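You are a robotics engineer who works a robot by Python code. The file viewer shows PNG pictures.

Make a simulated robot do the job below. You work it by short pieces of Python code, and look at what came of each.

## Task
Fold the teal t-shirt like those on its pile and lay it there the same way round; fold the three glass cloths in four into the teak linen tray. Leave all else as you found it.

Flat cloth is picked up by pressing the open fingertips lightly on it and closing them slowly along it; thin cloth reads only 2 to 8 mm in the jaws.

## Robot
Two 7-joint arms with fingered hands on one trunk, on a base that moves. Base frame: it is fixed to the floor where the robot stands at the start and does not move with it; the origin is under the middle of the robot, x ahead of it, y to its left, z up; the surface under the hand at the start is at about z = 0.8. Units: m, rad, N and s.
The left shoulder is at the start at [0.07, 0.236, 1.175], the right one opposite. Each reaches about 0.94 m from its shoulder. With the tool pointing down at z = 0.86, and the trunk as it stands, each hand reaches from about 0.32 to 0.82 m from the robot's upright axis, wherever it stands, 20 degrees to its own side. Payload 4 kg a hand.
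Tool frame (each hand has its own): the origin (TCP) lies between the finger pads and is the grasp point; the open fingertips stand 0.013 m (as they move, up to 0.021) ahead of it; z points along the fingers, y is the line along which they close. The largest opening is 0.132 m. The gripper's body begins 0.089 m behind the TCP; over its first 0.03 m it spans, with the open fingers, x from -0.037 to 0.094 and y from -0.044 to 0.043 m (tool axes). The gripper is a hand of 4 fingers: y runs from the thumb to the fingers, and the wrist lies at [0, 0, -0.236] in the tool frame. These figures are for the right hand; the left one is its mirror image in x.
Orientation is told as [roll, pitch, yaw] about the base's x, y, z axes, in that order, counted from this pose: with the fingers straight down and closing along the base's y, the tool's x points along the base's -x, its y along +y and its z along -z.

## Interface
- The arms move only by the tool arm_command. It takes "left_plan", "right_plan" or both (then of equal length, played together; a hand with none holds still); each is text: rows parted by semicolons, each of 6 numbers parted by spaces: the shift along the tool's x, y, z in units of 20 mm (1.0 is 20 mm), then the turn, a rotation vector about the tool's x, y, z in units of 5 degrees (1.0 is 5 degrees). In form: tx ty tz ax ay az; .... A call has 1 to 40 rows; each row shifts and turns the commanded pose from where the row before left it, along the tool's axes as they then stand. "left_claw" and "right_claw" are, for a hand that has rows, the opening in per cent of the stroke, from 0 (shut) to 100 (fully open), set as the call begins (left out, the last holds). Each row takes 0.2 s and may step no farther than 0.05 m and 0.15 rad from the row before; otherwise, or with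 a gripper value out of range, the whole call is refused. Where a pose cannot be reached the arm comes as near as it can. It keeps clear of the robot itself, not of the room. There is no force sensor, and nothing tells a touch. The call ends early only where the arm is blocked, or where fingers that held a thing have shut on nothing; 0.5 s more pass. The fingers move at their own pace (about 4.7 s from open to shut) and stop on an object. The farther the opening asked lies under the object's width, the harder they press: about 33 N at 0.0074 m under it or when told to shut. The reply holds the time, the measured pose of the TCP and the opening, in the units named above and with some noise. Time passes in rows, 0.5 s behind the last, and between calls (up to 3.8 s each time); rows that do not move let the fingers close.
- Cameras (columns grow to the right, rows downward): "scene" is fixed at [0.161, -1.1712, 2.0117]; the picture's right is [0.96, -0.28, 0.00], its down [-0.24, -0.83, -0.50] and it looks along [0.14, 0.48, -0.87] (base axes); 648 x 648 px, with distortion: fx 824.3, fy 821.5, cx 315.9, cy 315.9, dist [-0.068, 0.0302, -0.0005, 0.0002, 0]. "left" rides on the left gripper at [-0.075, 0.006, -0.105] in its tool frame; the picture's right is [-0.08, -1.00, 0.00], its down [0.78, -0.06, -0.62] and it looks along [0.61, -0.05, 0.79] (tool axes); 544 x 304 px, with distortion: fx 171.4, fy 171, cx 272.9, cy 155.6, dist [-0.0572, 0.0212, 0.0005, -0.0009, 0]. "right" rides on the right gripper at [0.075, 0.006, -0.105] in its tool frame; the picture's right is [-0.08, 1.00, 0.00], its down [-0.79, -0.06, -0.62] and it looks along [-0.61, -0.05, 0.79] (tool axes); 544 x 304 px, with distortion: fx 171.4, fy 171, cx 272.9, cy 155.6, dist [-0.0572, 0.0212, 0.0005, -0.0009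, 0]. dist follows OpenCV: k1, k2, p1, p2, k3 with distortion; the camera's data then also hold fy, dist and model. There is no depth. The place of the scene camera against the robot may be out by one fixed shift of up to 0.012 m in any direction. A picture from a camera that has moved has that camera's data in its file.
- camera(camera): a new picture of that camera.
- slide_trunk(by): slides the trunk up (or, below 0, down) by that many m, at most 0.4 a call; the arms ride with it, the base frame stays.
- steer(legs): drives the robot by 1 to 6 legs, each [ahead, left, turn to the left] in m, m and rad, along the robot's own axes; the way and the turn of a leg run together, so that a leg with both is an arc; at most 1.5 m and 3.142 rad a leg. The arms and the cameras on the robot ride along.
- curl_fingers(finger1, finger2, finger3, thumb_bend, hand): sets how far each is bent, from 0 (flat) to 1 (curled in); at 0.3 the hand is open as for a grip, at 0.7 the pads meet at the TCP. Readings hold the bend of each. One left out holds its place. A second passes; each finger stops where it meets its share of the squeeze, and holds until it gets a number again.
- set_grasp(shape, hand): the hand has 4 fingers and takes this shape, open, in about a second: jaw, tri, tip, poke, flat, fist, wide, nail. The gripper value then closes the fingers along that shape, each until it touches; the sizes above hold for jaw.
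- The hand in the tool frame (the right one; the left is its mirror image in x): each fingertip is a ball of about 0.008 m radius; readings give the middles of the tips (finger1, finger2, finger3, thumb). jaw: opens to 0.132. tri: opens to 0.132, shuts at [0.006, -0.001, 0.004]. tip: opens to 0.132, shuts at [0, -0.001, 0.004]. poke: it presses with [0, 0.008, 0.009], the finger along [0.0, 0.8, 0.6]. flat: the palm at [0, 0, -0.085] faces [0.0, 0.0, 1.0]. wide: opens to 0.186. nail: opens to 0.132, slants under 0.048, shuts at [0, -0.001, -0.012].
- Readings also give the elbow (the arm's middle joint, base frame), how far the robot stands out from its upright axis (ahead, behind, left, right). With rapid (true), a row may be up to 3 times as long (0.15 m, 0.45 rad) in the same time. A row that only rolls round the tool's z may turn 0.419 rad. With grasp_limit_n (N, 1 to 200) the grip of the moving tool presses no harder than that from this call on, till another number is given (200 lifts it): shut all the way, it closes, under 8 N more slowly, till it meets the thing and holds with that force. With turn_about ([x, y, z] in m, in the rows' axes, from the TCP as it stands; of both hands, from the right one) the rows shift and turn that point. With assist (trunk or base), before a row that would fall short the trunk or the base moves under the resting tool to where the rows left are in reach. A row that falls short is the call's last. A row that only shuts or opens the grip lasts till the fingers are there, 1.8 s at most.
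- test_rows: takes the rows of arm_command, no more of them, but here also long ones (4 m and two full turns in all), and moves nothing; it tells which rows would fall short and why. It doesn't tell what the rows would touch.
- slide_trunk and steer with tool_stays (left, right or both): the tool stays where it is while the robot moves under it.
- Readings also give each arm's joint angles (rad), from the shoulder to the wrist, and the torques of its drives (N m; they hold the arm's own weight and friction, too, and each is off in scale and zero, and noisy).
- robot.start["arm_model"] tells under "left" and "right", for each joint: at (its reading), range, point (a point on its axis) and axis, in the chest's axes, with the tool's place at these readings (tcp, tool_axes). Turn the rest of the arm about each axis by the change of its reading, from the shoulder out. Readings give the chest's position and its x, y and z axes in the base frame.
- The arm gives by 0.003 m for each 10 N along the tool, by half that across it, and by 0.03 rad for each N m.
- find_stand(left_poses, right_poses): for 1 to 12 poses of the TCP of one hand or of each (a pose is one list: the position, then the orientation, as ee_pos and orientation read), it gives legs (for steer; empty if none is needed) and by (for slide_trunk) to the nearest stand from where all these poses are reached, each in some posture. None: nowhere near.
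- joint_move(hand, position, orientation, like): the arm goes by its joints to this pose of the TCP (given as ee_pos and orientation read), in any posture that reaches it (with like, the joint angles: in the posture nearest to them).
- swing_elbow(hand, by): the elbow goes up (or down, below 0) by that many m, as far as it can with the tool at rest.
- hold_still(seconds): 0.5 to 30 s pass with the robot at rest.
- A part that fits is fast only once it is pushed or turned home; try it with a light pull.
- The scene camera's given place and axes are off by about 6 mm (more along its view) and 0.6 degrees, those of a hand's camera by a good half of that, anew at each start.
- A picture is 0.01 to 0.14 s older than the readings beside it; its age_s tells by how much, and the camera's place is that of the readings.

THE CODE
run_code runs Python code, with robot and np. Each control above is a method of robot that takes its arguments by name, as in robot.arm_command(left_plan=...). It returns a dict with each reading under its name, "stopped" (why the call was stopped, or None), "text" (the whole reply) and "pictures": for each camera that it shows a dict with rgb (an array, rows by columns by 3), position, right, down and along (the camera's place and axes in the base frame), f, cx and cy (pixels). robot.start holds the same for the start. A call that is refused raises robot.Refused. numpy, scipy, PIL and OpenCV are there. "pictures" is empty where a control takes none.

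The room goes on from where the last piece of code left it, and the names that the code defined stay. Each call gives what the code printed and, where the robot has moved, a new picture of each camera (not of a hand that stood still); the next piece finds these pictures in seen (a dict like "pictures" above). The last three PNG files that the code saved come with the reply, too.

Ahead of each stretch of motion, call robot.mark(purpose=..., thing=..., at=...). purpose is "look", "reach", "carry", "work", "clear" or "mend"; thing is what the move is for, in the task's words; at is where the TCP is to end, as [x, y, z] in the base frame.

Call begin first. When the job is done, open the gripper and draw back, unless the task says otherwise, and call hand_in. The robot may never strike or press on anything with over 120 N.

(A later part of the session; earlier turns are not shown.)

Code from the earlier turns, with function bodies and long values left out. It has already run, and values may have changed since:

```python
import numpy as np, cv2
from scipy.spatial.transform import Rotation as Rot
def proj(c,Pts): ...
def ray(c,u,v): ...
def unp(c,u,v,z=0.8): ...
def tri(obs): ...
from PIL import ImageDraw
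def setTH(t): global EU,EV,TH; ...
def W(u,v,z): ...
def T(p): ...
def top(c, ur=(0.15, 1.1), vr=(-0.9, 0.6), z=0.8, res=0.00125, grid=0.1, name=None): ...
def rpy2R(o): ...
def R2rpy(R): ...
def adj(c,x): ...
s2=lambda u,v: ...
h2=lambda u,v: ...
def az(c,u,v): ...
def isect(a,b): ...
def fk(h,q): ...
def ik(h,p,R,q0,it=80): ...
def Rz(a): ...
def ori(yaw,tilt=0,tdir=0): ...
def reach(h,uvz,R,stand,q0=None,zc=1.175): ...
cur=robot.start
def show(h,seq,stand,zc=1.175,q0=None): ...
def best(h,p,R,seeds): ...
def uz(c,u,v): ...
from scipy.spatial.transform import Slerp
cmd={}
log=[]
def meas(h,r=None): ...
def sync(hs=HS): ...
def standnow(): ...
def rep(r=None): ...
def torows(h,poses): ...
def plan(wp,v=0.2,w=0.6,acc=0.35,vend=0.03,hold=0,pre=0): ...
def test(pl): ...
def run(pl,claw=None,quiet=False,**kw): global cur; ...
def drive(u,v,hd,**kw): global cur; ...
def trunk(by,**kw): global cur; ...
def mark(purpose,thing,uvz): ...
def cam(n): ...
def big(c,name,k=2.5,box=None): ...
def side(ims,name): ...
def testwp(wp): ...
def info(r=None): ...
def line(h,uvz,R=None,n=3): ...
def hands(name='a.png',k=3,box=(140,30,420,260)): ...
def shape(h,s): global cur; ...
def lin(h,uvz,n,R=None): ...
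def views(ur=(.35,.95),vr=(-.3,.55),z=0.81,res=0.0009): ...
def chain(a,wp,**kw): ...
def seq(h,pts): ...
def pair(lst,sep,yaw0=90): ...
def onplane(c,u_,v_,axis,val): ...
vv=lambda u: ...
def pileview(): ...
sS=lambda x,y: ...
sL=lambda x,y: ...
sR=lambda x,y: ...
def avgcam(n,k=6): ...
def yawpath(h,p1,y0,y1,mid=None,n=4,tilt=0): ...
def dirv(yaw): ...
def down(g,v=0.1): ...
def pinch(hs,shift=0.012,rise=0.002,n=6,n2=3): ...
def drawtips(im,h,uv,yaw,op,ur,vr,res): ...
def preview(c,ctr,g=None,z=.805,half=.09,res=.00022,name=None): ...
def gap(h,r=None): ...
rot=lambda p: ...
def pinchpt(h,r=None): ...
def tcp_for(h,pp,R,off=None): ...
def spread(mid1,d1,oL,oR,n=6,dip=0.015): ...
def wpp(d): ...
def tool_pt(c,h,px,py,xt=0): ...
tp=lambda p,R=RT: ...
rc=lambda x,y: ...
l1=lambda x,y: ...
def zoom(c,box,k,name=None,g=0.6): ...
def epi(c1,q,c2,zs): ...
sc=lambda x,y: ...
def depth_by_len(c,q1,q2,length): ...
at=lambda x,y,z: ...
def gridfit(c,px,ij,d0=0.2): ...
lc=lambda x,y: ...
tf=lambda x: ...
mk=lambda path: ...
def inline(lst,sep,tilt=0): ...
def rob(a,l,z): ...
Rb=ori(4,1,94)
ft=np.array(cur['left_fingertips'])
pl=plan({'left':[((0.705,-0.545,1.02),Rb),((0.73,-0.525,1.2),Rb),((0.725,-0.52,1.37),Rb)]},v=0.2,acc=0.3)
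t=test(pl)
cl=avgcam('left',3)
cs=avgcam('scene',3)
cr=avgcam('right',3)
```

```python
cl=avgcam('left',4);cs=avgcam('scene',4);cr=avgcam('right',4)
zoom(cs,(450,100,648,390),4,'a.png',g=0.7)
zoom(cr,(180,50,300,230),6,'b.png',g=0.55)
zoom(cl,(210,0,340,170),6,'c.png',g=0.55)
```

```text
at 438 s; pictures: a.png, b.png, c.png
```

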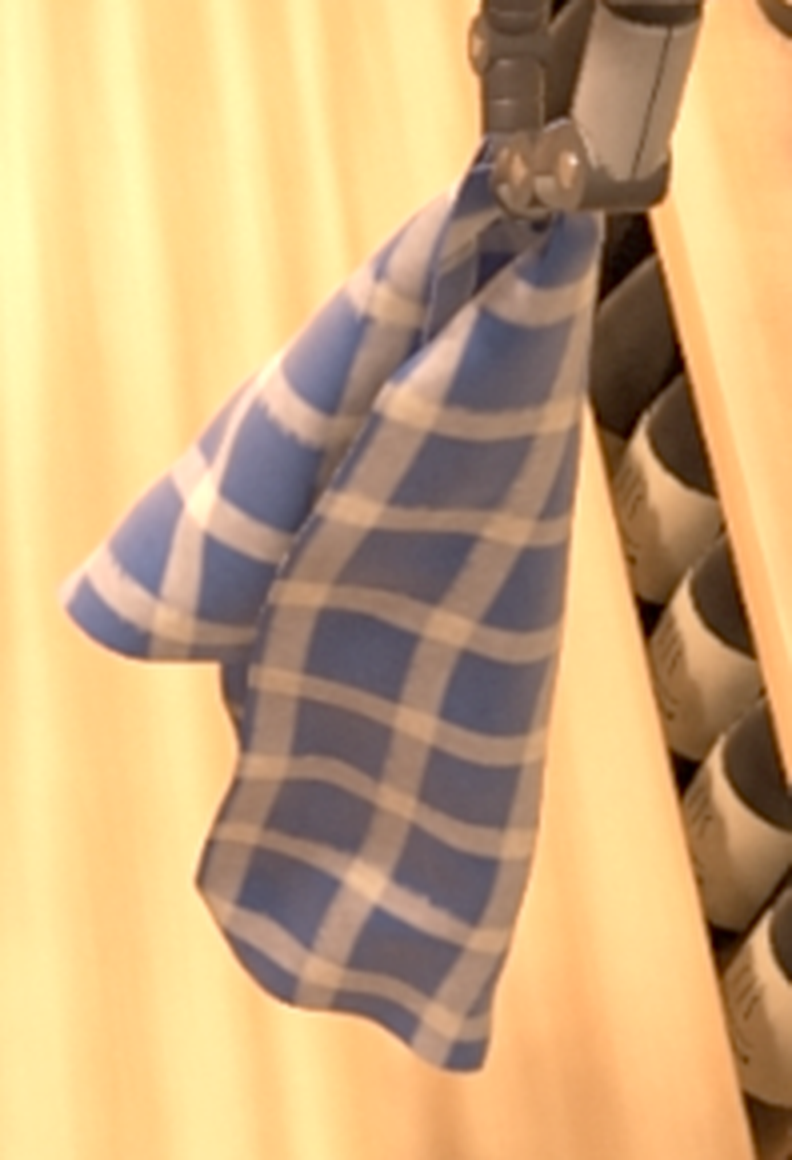

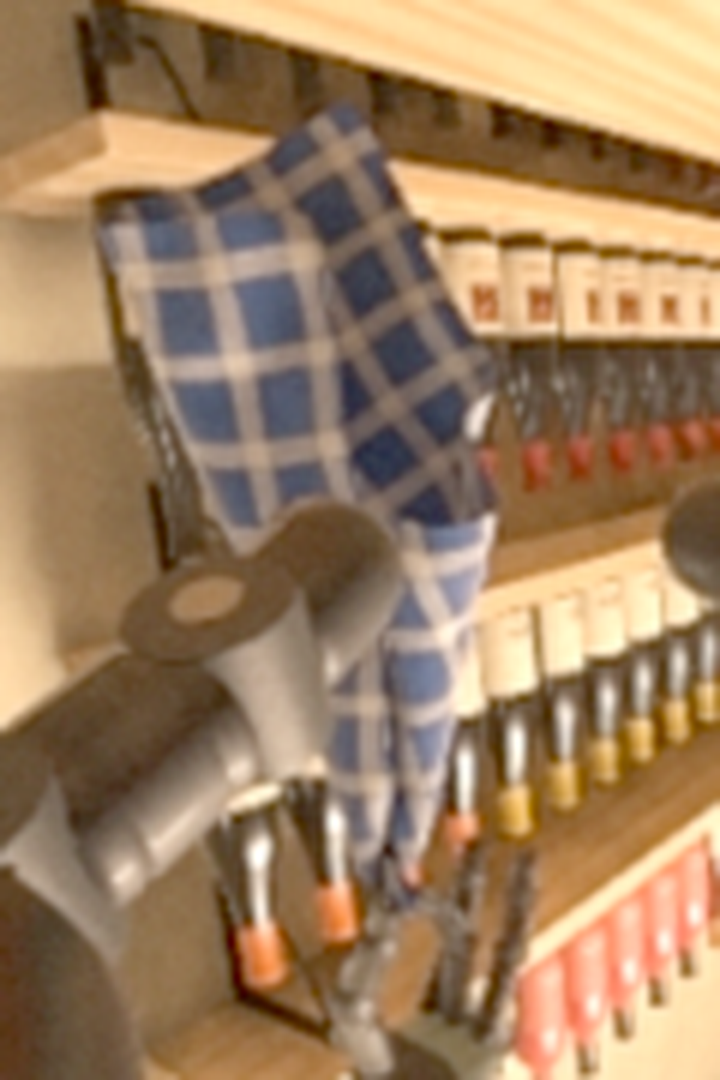

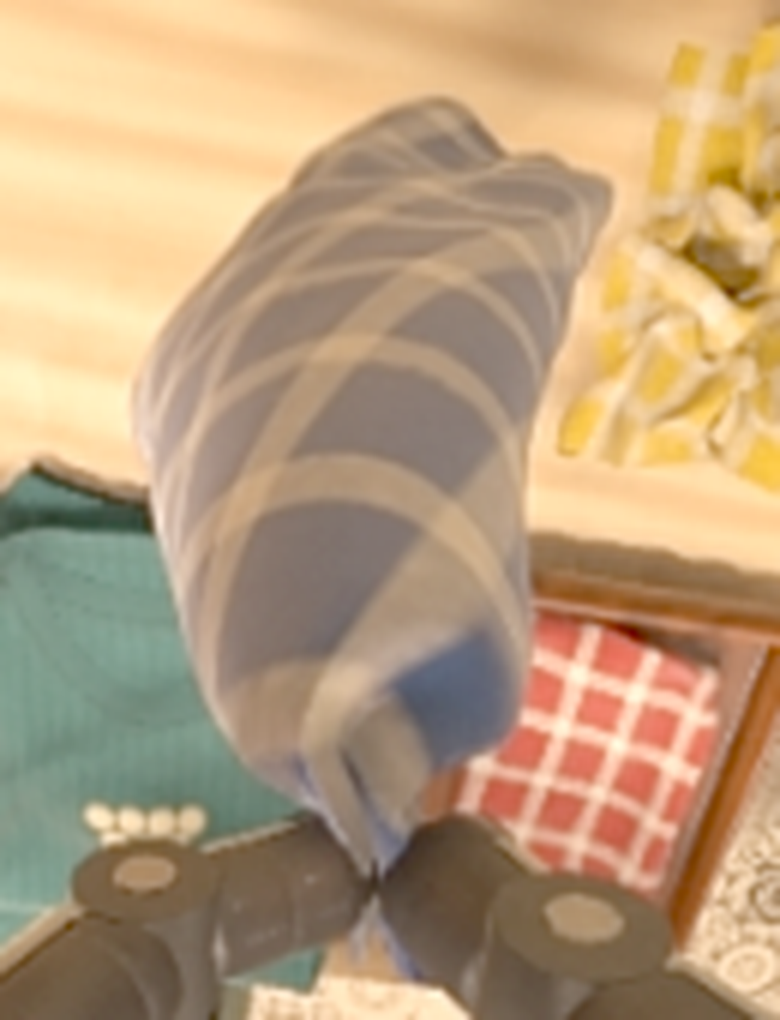

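```python
def epi(c1,pts,c2,box,k,name,zr=(0.85,1.4),g=0.55):
    im=zoom(c2,box,k,None,g=g);d=ImageDraw.Draw(im)
    cols=['red','lime','cyan','yellow','magenta','orange','white','deepskyblue']
    for i,q in enumerate(pts):
        o,dd=ray(c1,*q);ts=np.linspace(0.05,1.6,300);P=o+ts[:,None]*dd
        P=P[(P[:,2]>zr[0])&(P[:,2]<zr[1])]
        qq=(proj(c2,P)+0.5-np.array(box[:2]))*k
        d.line([tuple(x) for x in qq],fill=cols[i%8],width=1)
    if name: im.save(name)
    return im
Z=lambda x,y,box,k:(x/k+box[0]-0.5,y/k+box[1]-0.5)
bs=(450,100);br=(220,80,290,200)
pts=[Z(175,625,bs,4),Z(205,505,bs,4),Z(265,395,bs,4),Z(385,305,bs,4),Z(340,430,bs,4),Z(197,880,bs,4),Z(485,1068,bs,4)]
epi(cs,pts,cr,(190,55,290,205),8,'a.png')
```

```text
at 438 s; pictures: a.png
```

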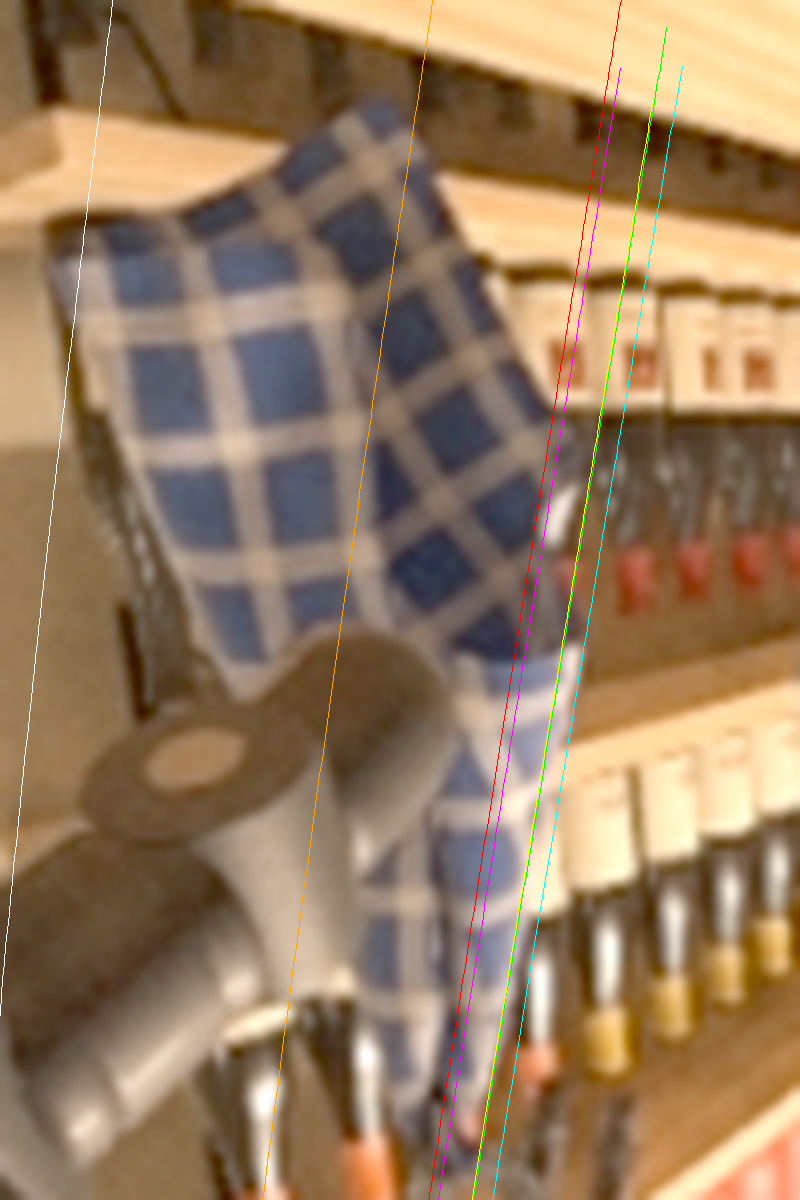

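```python
br=(190,55)
for nm,a,b in [('A',(175,625),(475,705)),('A2',(175,625),(555,685)),('B',(205,505),(520,803)),('B0',(295,550),(440,812)),('C0',(342,428),(452,920)),('D0',(385,305),(480,1010)),('LC',(197,880),(350,255)),('Lfold',(485,1068),(50,240)),('L8',(228,915),(320,260)),('L7',(228,835),(345,300)),('L6',(255,770),(355,425)),('L5',(272,685),(365,555)),('L7b',(365,880),(210,320)),('L6b',(392,800),(238,450)),('L5b',(415,725),(262,562))]:
    p,res=tri([(cs,*Z(*a,bs,4)),(cr,*Z(*b,br,8))]);print(nm,T(p).round(3),np.round(res,4))
for rms,X in gridfit(cs,[Z(*q,bs,4) for q in [(175,625),(205,505),(265,388),(295,550),(342,428),(385,305),(100,570)]],[(6,1),(5,1),(4,1),(5,0),(4,0),(3,0),(6,2)],d0=1.03): print(round(rms,4));print(X.round(3))
```

```text
A [ 0.677 -0.529  1.169] [0.0058 0.0058]
A2 [ 0.669 -0.512  1.162] [0.0084 0.0084]
B [ 0.679 -0.511  1.211] [0.0034 0.0034]
B0 [ 0.703 -0.53   1.212] [0.0043 0.0043]
C0 [ 0.709 -0.522  1.26 ] [0.006 0.006]
D0 [ 0.712 -0.512  1.303] [0.0047 0.0047]
LC [ 0.715 -0.528  1.004] [0.0079 0.0079]
Lfold [ 0.809 -0.593  0.987] [0.0057 0.0057]
L8 [ 0.723 -0.54   1.004] [0.0049 0.0049]
L7 [ 0.726 -0.521  1.018] [0.0103 0.0103]
L6 [ 0.726 -0.522  1.064] [0.0106 0.0106]
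L5 [ 0.724 -0.523  1.114] [0.0136 0.0136]
L7b [ 0.771 -0.545  1.021] [0.014 0.014]
L6b [ 0.769 -0.542  1.07 ] [0.0137 0.0137]
L5b [ 0.767 -0.539  1.114] [0.0136 0.0136]
0.0016
[[ 0.698 -0.46   1.073]
 [ 0.711 -0.419  1.086]
 [ 0.73  -0.389  1.113]
 [ 0.747 -0.42   1.061]
 [ 0.764 -0.384  1.084]
 [ 0.778 -0.349  1.108]
 [ 0.667 -0.46   1.106]]
0.0022
[[ 0.711 -0.427  1.023]
 [ 0.718 -0.4    1.061]
 [ 0.737 -0.371  1.089]
 [ 0.741 -0.433  1.079]
 [ 0.754 -0.406  1.112]
 [ 0.765 -0.38   1.146]
 [ 0.69  -0.39   1.005]]
0.0099
[[ 0.713 -0.42   1.013]
 [ 0.724 -0.383  1.037]
 [ 0.743 -0.355  1.069]
 [ 0.747 -0.419  1.06 ]
 [ 0.762 -0.389  1.09 ]
 [ 0.772 -0.363  1.125]
 [ 0.68  -0.42   1.05 ]]
at 438 s; pictures: none, as the robot has not moved
```

```python
mark('carry','blue glass cloth',(0.70,0.19,1.37))
r=drive(0.117,-0.09,0)
cl=avgcam('left',3);cs=avgcam('scene',3);cr=avgcam('right',3)
zoom(cr,(170,20,370,260),5,'a.png',g=0.55)
zoom(cl,(190,0,360,170),5,'b.png',g=0.55)
```

```text
t 440.4 stopped None stand [ 0.113 -0.091  0.74 ] chest z 1.3816
  left [0.6923 0.2007 1.3699] err mm [0. 0. 0.] deg 0.0 w 0.0073 q [ 2.54  0.3  -2.57  1.26 -1.44  1.02 -1.95]
  right [ 0.5749 -0.2139  1.1204] err mm [0. 0. 0.] deg 0.0 w 0.0305 q [ 1.62  1.23 -2.01  2.01 -0.33  0.62 -0.57]
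at 441 s; pictures: scene, right, left, a.png, b.png
```

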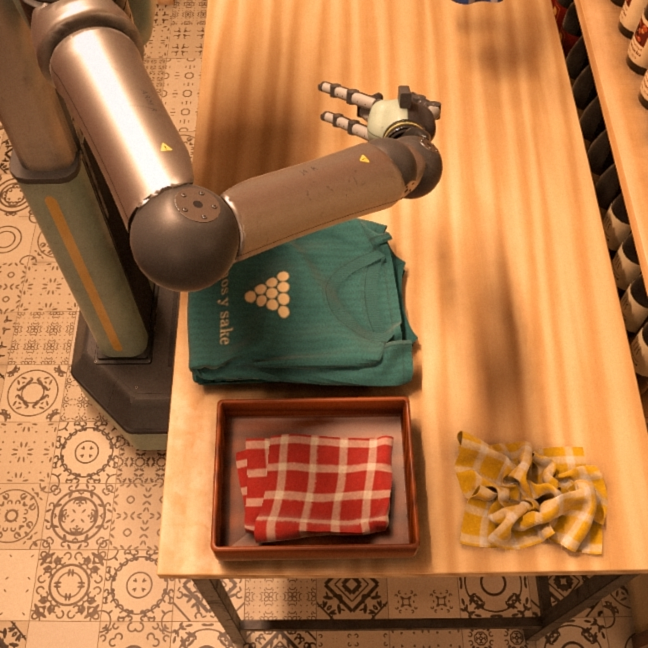

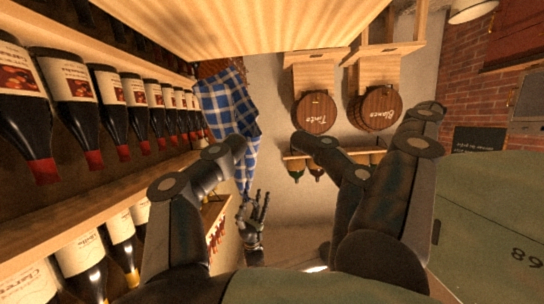

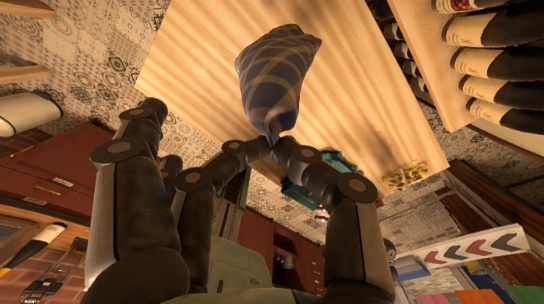

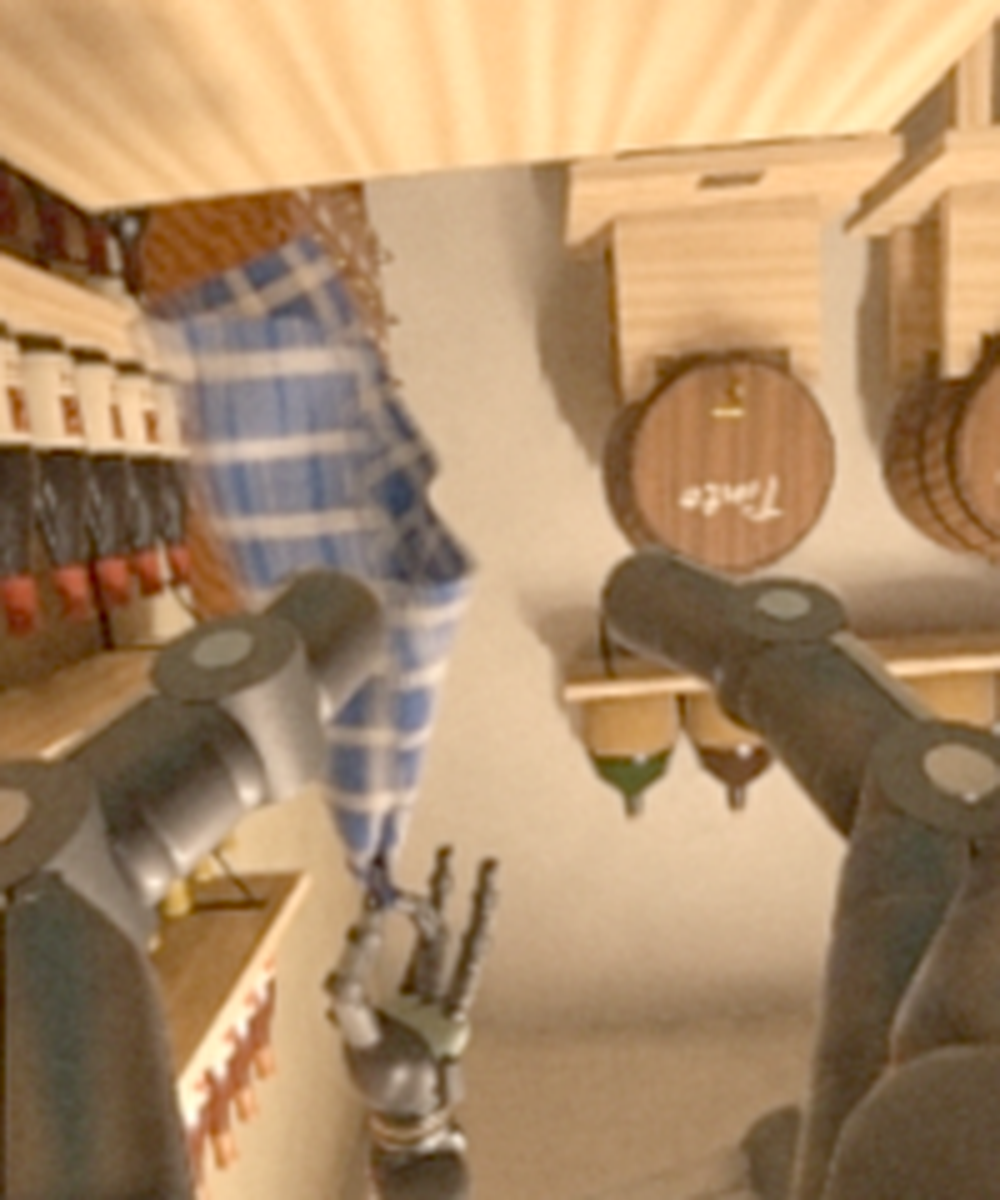

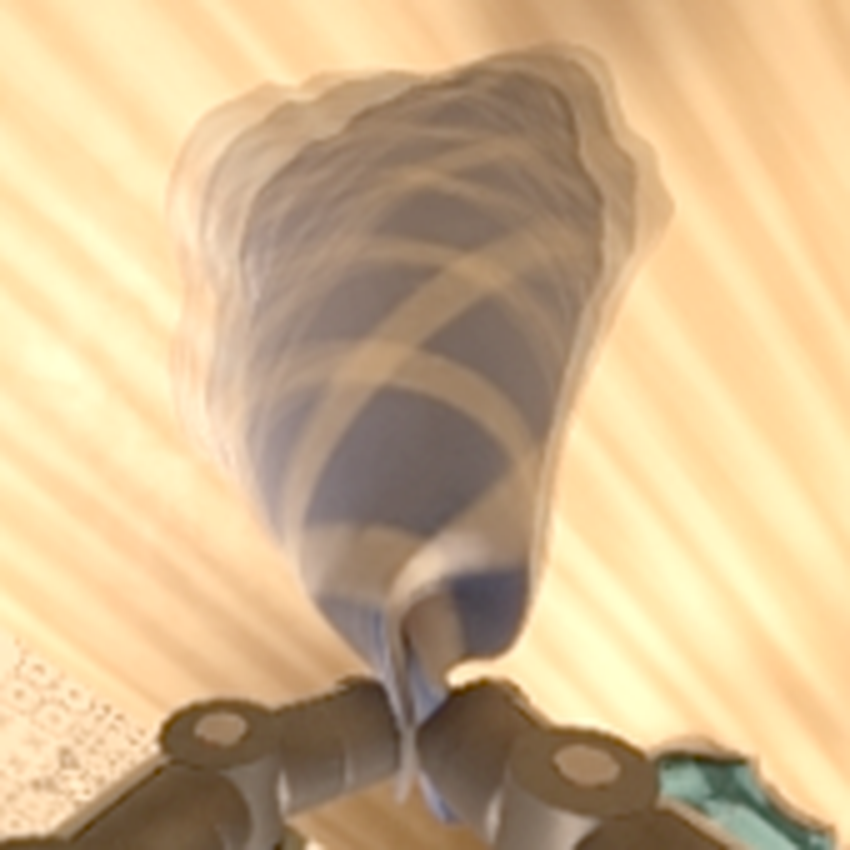

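```python
RL=cmd['left'][1]
mark('work','blue glass cloth',(0.62,0.01,1.115))
RRw=ori(86,58,86)
pR0=T(cmd['right'][0]);RR0=cmd['right'][1]
sl=Slerp([0,1],Rot.from_matrix(np.array([RR0,RRw])))
wp={'left':[((0.675,0.225,1.28),RL),((0.645,0.13,1.185),RL),((0.62,0.01,1.115),RL)],
    'right':[(tuple(pR0+(np.array([0.595,-0.16,0.995])-pR0)*s),sl(s).as_matrix()) for s in (0.25,0.6,1)]}
pl=plan(wp,v=0.14,acc=0.25,hold=1)
t=test(pl);print(t['text'][:300])
if 'short' not in t['text']:
    r=run(pl)
cl=avgcam('left',3);cs=avgcam('scene',3);cr=avgcam('right',3)
zoom(cr,(170,0,370,240),5,'a.png',g=0.55)
zoom(cl,(130,0,360,170),5,'b.png',g=0.55)
zoom(cs,(340,0,560,160),6,'c.png',g=0.7)
```

```text
18 rows: every row is in reach
left fingertips at the last pose, as now bent (base frame): [[0.59, -0.076, 1.113], [0.598, -0.151, 1.112], [0.548, -0.094, 1.112], [0.605, -0.166, 1.113]]
right fingertips at the last pose, as now bent (base frame): [[0.431, -0.298, 0.98], [0.51, -0.299, 0.992], [0.435, -0.276, 1.021], [0.557, -0.317, 0.993]]
every row is in reach
left fingertips at the last pose, as now bent (base frame): [[0.59, -0.076, 1.113], [0.598, -0.151, 1.112], [0.548, -0.094, 1.112], [0.605, -0.166, 1.113]]
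right fingertips at the last pose, as now bent (base frame): [[0.431, -0.298, 0.98], [0.51, -0.299, 0.992], [0.435, -0.276
t 445.9 stopped None stand [ 0.113 -0.091  0.74 ] chest z 1.3815
  left [0.6195 0.0079 1.1151] err mm [-0.5 -2.1  0.1] deg 0.2 w 0.0073 q [ 2.12  0.32 -2.16  1.84 -1.07  0.4  -1.01]
  right [ 0.5954 -0.1599  0.9953] err mm [0.4 0.1 0.3] deg 0.3 w 0.0305 q [ 1.4   0.96 -2.06  1.86 -0.18  0.37 -0.6 ]
at 446 s; pictures: scene, right, left, a.png, b.png, c.png
```

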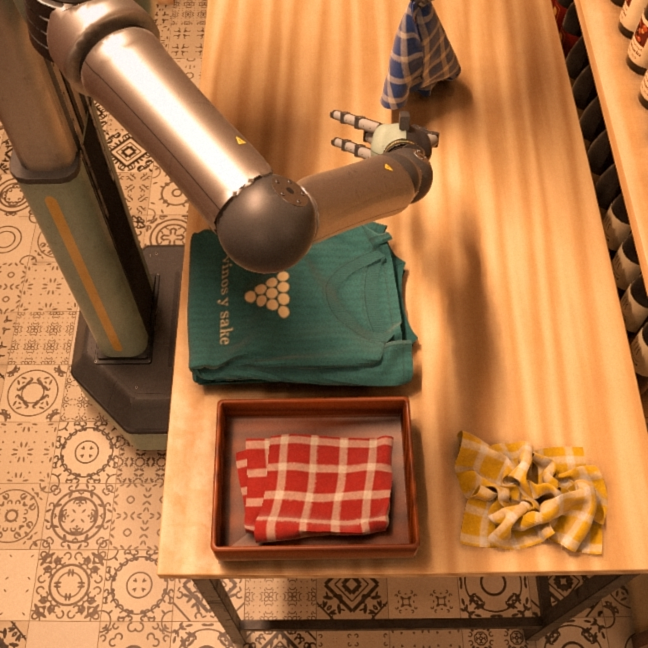

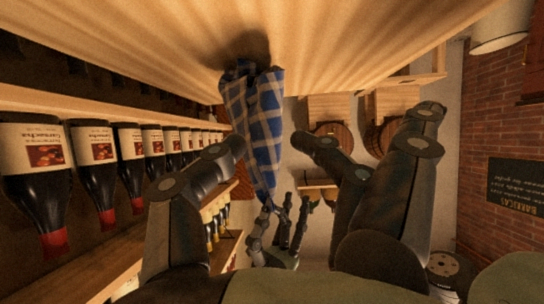

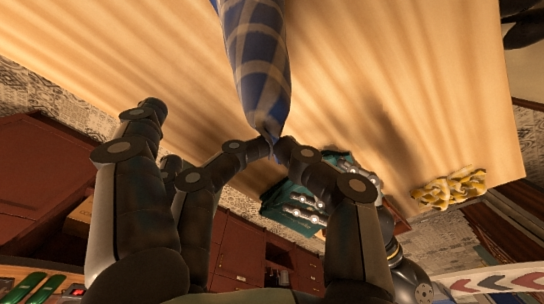

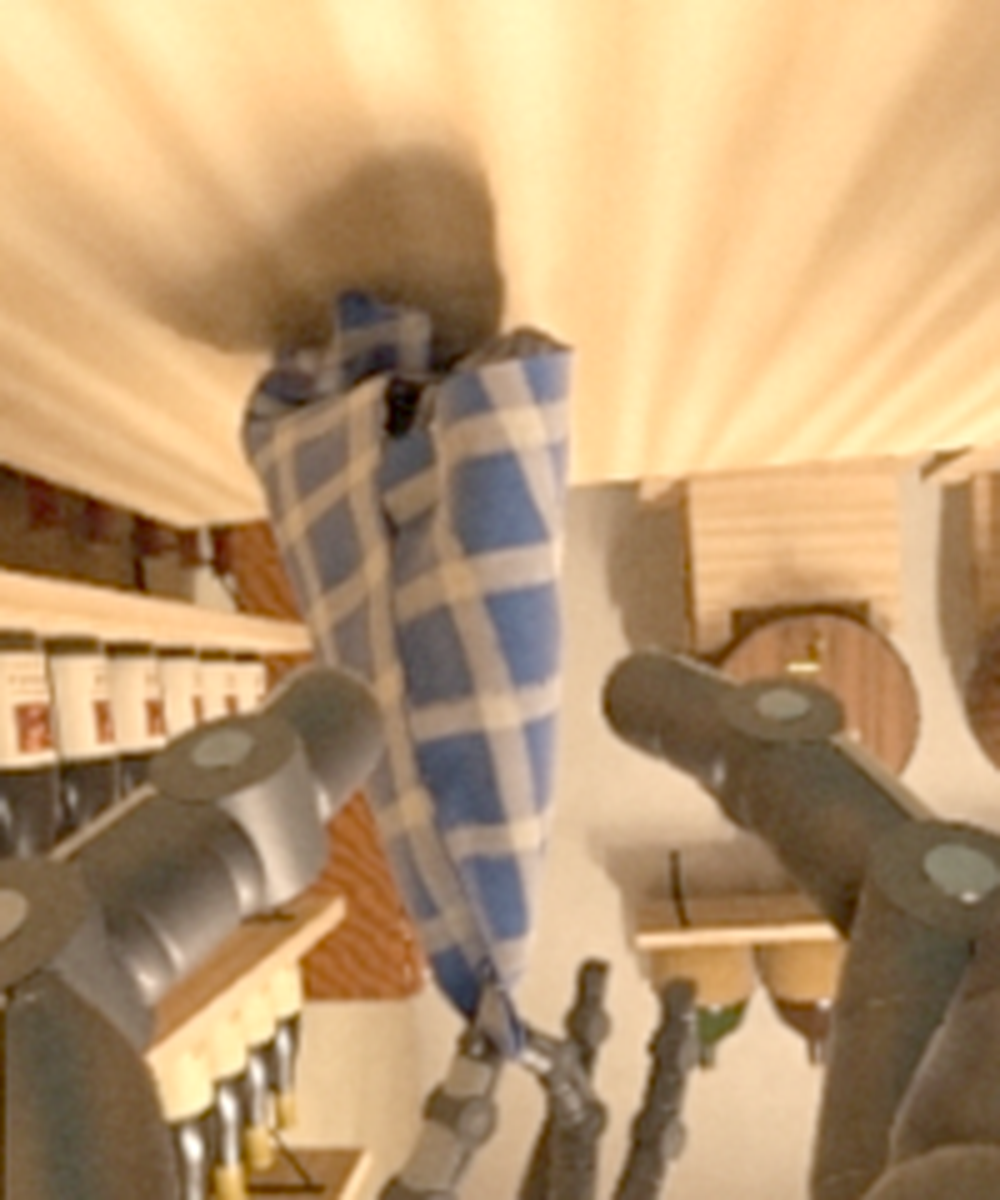

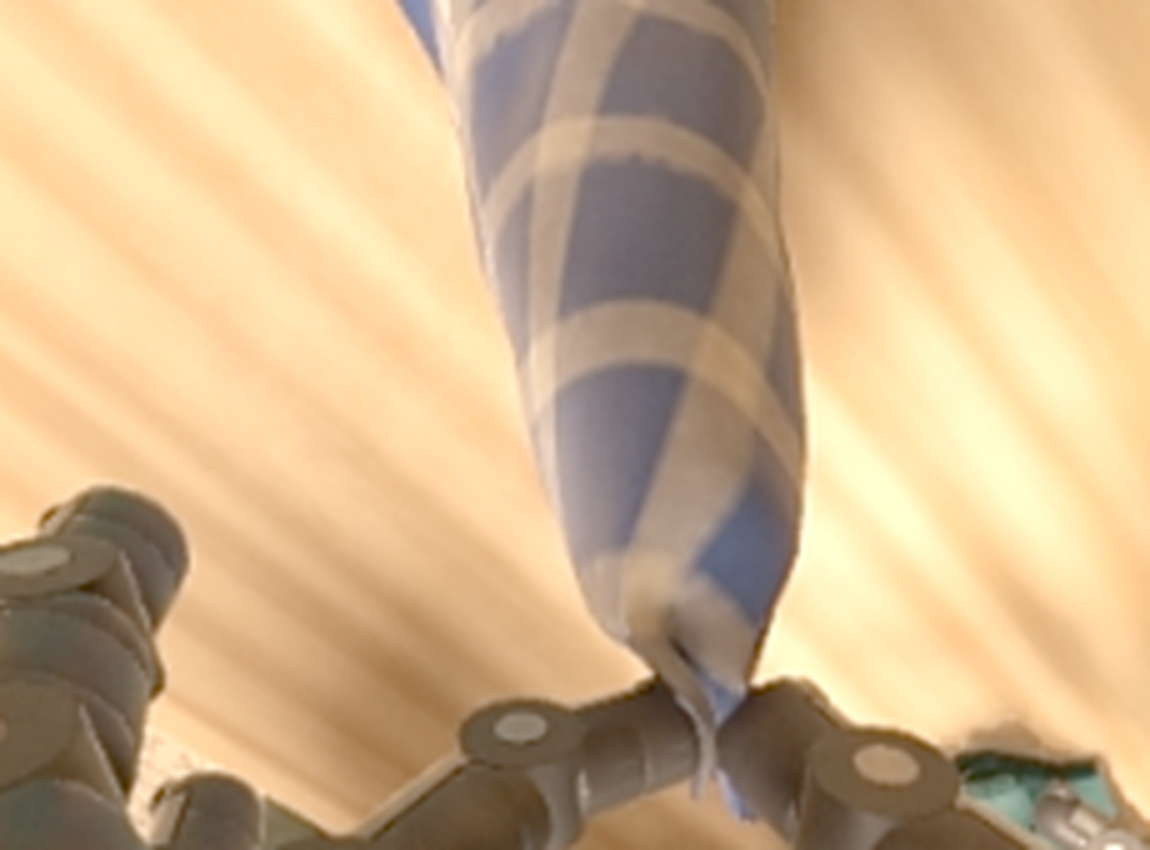

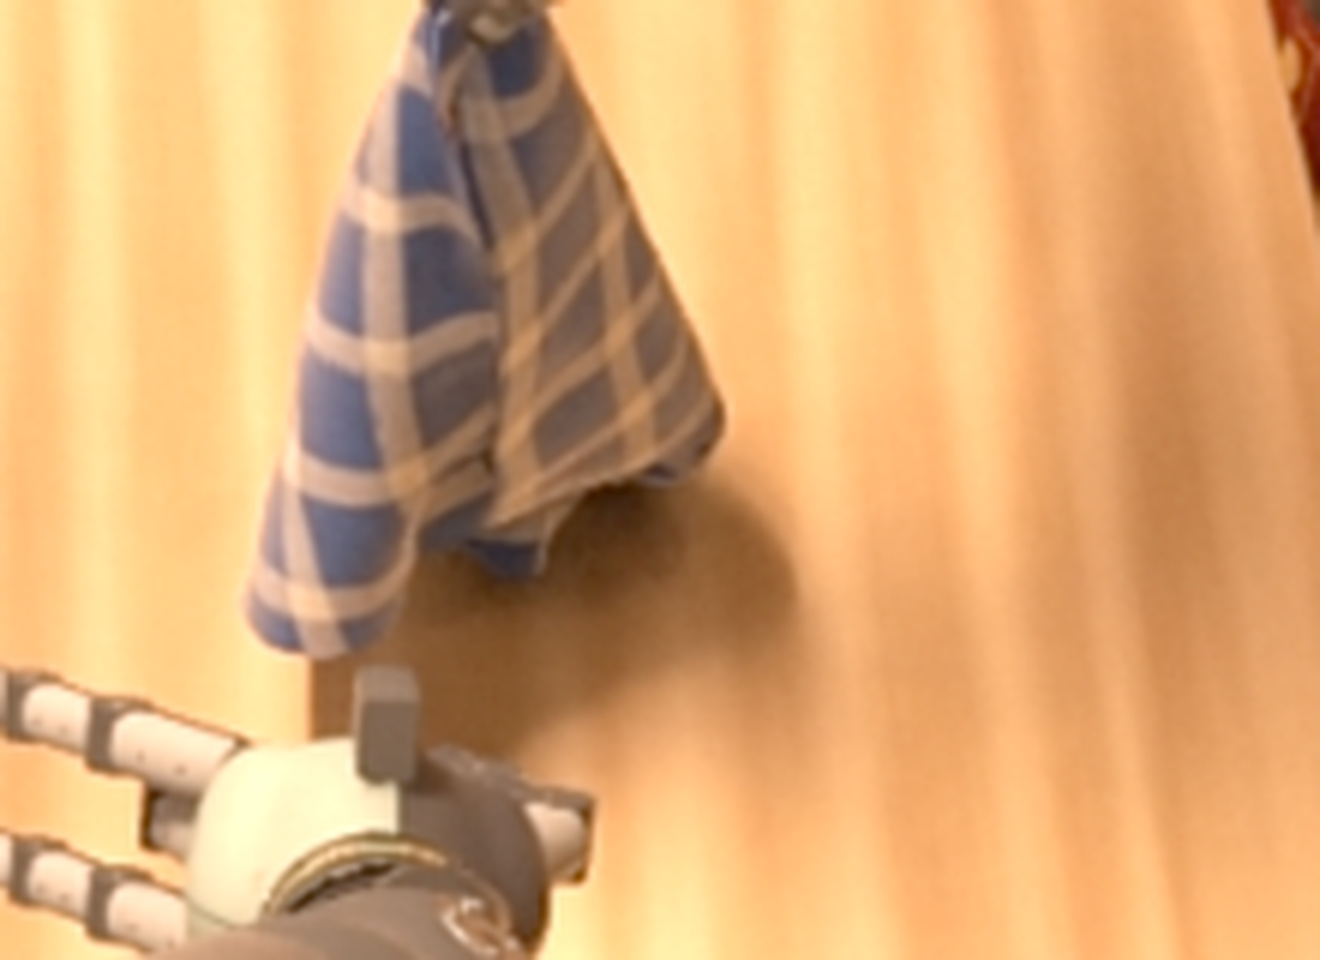

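```python
cl=avgcam('left',4);cs=avgcam('scene',4);cr=avgcam('right',4)
S_=lambda x,y:Z(x,y,(340,0),6);R_=lambda x,y:Z(x,y,(170,0),5)
for nm,a,b in [('i6j1',(310,602),(522,420)),('bot j1',(322,652),(500,365)),('i5j0',(405,490),(455,580)),('i4j0',(388,355),(495,715)),('i3j0',(385,212),(520,840)),('i5j1',(295,475),(555,558)),('corner?',(490,478),(388,510)),('long1',(510,505),(375,400)),('long2',(520,360),(380,700)),('FR',(535,570),(350,295)),('botj0',(400,600),(440,395))]:
    p,res=tri([(cs,*S_(*a)),(cr,*R_(*b))]);print(nm,T(p).round(3),np.round(res,4))
zoom(cr,(205,50,305,170),9,'a.png',g=0.55)
zoom(cs,(370,30,470,120),10,'b.png',g=0.6)
```

```text
i6j1 [0.601 0.    0.9  ] [0.0051 0.0051]
bot j1 [ 0.605 -0.005  0.884] [0.0055 0.0055]
i5j0 [ 0.625 -0.006  0.951] [0.0056 0.0056]
i4j0 [0.617 0.003 0.996] [0.0054 0.0054]
i3j0 [0.612 0.012 1.041] [0.0052 0.0052]
i5j1 [0.593 0.009 0.944] [0.0051 0.0051]
corner? [0.655 0.031 0.919] [0.0049 0.0049]
long1 [0.67  0.077 0.864] [0.0037 0.0037]
long2 [0.656 0.007 0.989] [0.0061 0.0061]
FR [0.685 0.104 0.807] [0.0029 0.0029]
botj0 [0.63  0.014 0.885] [0.0048 0.0048]
at 446 s; pictures: a.png, b.png
```

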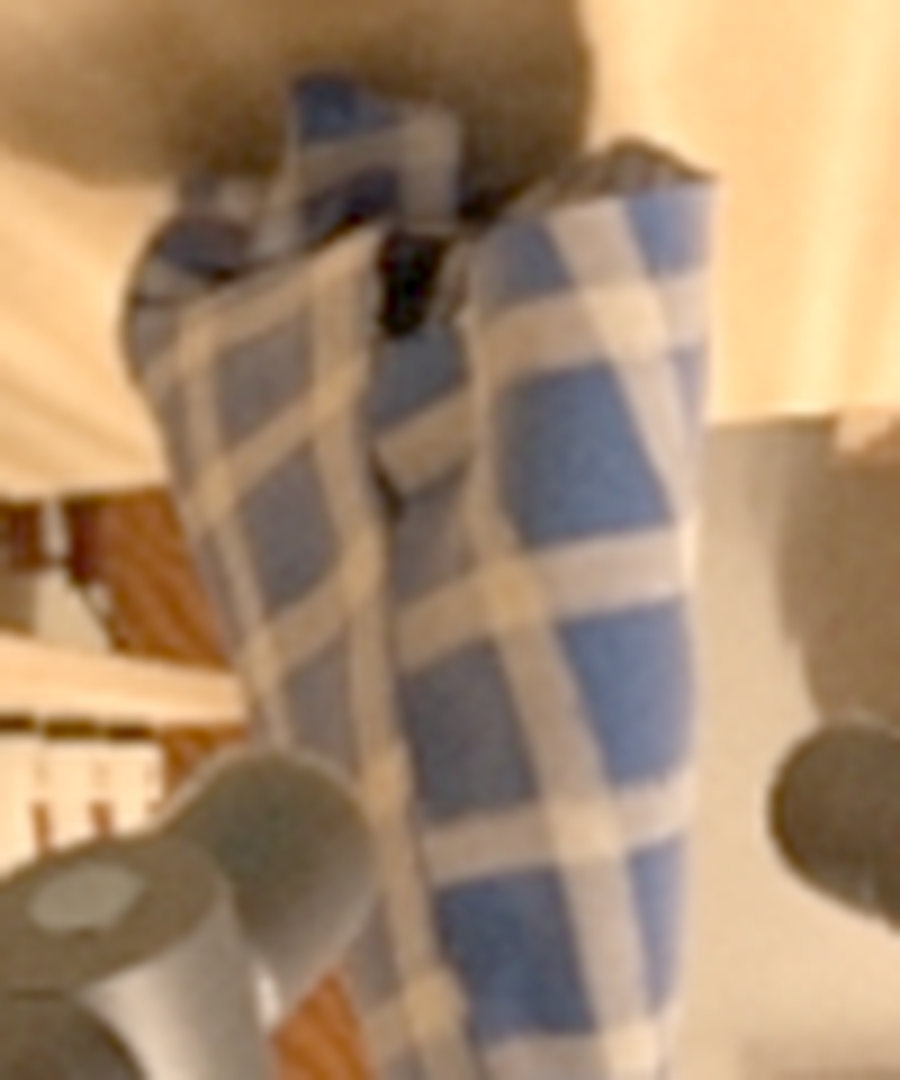

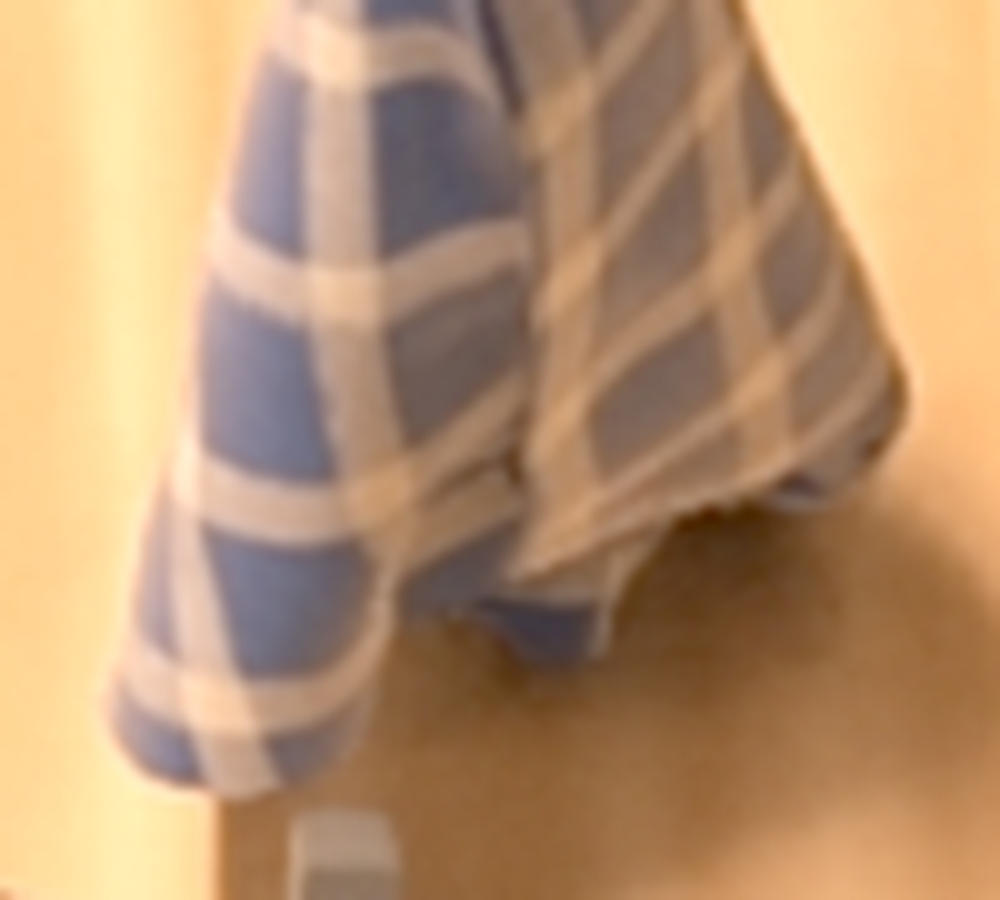

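```python
Rn=ori(88,62,88)
mark('reach','blue glass cloth',(0.609,0.024,0.903))
pl=plan({'right':[((0.605,-0.09,0.945),Rn),((0.609,-0.03,0.91),Rn)]},v=0.1)
t=test(chain(pl,{'right':[((0.609,0.026,0.903),Rn)]},v=0.06));print(t['text'][:200])
if 'short' not in t['text']:
    r=run(pl,claw={'right':0.058})
cr=avgcam('right',4);cs=avgcam('scene',3)
zoom(cr,(170,40,380,240),5,'a.png',g=0.55)
zoom(cs,(340,0,500,140),7,'b.png',g=0.6)
```

```text
15 rows: every row is in reach
right fingertips at the last pose, as now bent (base frame): [[0.494, -0.125, 0.887], [0.573, -0.124, 0.9], [0.496, -0.105, 0.929], [0.62, -0.141, 0.901]]
every row is in reach
right fingertips at the last pose, as now bent (base frame): [[0.494, -0.125, 0.887], [0.573, -0.124, 0.9], [0.496, -0.105, 0.929], [0.62, -0.141, 0.901]]
t 448.2 stopped None stand [ 0.113 -0.091  0.74 ] chest z 1.3812
  left [0.6197 0.0087 1.1141] err mm [-0.3 -1.3 -0.9] deg 0.2 w 0.0073 q [ 2.12  0.33 -2.16  1.84 -1.07  0.4  -1.01]
  right [ 0.6087 -0.0294  0.9098] err mm [-0.3  0.6 -0.2] deg 0.1 w 0.0573 q [ 1.16  0.57 -2.    1.53 -0.02  0.33 -0.6 ]
at 448 s; pictures: scene, right, a.png, b.png
```

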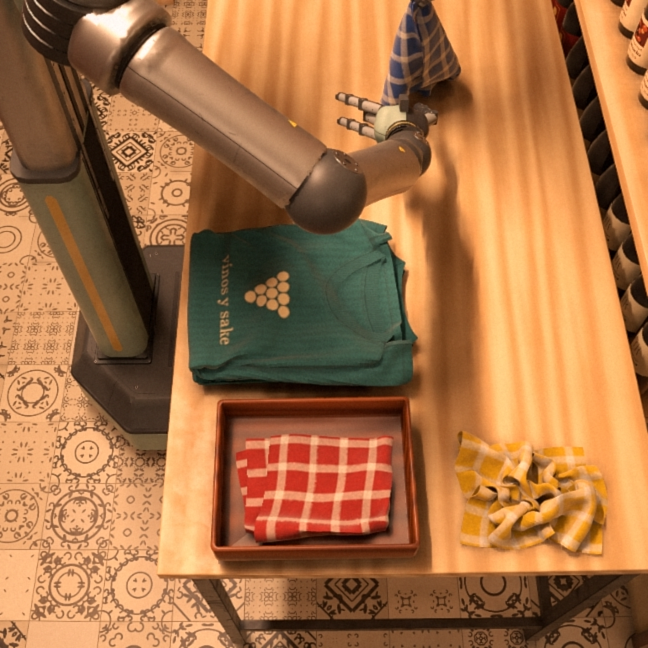

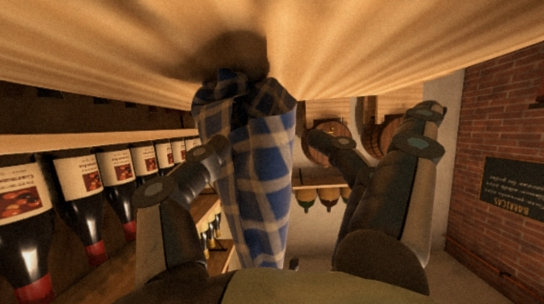

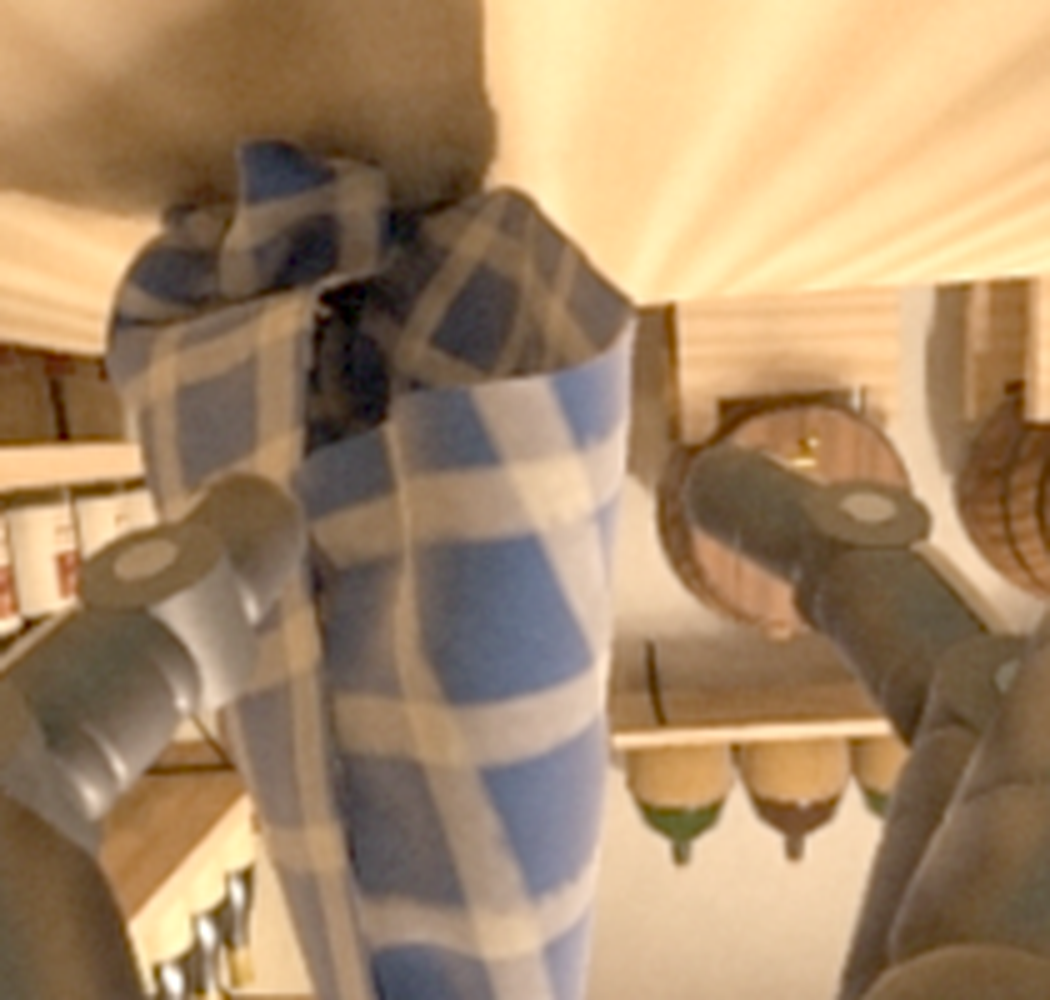

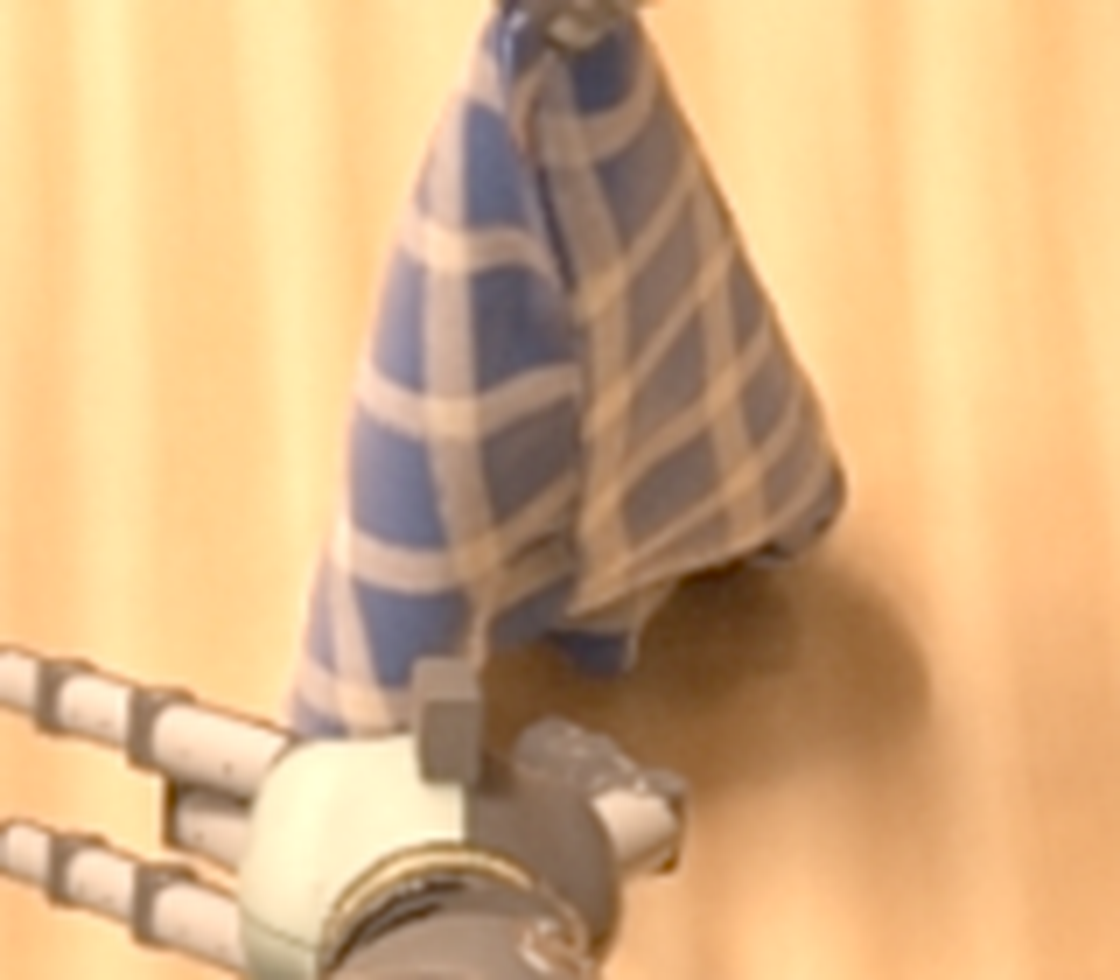

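```python
cr1=cr
old=[r_['pictures'].get('right') for r_ in log[-3:] if r_.get('pictures')]
print([None if o is None else T(np.array(o['position'])).round(3) for o in old],T(np.array(cr1['position'])).round(3))
N_=lambda x,y:Z(x,y,(170,40),5)
for nm,a,b in [('i6j1',(310,602),(545,490)),('bot j1',(322,652),(512,380)),('i5j0',(405,490),(435,735)),('corner',(495,520),(297,470)),('botj0',(400,600),(398,398)),('side',(247,605),(628,400))]:
    p,res=tri([(cs,*S_(*a)),(cr1,*N_(*b))]);o,d=ray(cr1,*N_(*b));q=o+d*((p-o)@d);print(nm,T(p).round(3),T(q).round(3),np.round(res,4))
print(cur['right_fingertips'])
```

```text
[] [ 0.599 -0.156  0.893]
i6j1 [ 0.601 -0.003  0.904] [ 0.606 -0.003  0.904] [0.0055 0.0055]
bot j1 [ 0.605 -0.005  0.884] [ 0.61  -0.006  0.885] [0.0052 0.0052]
i5j0 [ 0.625 -0.003  0.949] [ 0.63  -0.004  0.949] [0.0049 0.0049]
corner [0.658 0.033 0.899] [0.663 0.032 0.899] [0.0043 0.0043]
botj0 [0.63  0.014 0.886] [0.634 0.013 0.886] [0.0047 0.0047]
side [0.584 0.013 0.888] [0.59  0.013 0.889] [0.0062 0.0062]
[[0.0227, 0.0994, -0.0085], [-0.0004, 0.0368, 0.0059], [-0.0233, 0.1036, -0.0119], [-0.0007, -0.0386, 0.0038]]
at 448 s; pictures: none, as the robot has not moved
```

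```python
pl=plan({'right':[((0.6125,0.017,0.903),Rn)]},v=0.06)
r=run(pl,quiet=True)
mark('work','blue glass cloth',(0.6125,0.017,0.903))
r=run({'right':seq('right',[((0.6125,0.017,0.903),2)])},claw={'right':0.0},grasp_limit_n=12)
print(cur['right_fingertips'])
cr=avgcam('right',4);cs=avgcam('scene',3)
zoom(cr,(170,40,380,240),5,'a.png',g=0.55)
zoom(cs,(340,0,500,140),7,'b.png',g=0.6)
```

```text
t 453.2 stopped None stand [ 0.113 -0.091  0.74 ] chest z 1.3812
  left [0.6199 0.0088 1.1141] err mm [-0.1 -1.2 -0.9] deg 0.2 w 0.0073 q [ 2.12  0.33 -2.16  1.84 -1.07  0.4  -1.01]
  right [0.6122 0.0175 0.9033] err mm [-0.3  0.5  0.3] deg 0.2 w 0.0 q [ 1.12  0.46 -1.96  1.45 -0.03  0.29 -0.58]
[[0.0235, 0.088, -0.002], [-0.0009, 0.0075, 0.0075], [-0.0229, 0.0892, -0.0007], [0.0002, -0.0092, 0.0051]]
at 454 s; pictures: scene, right, a.png, b.png
```

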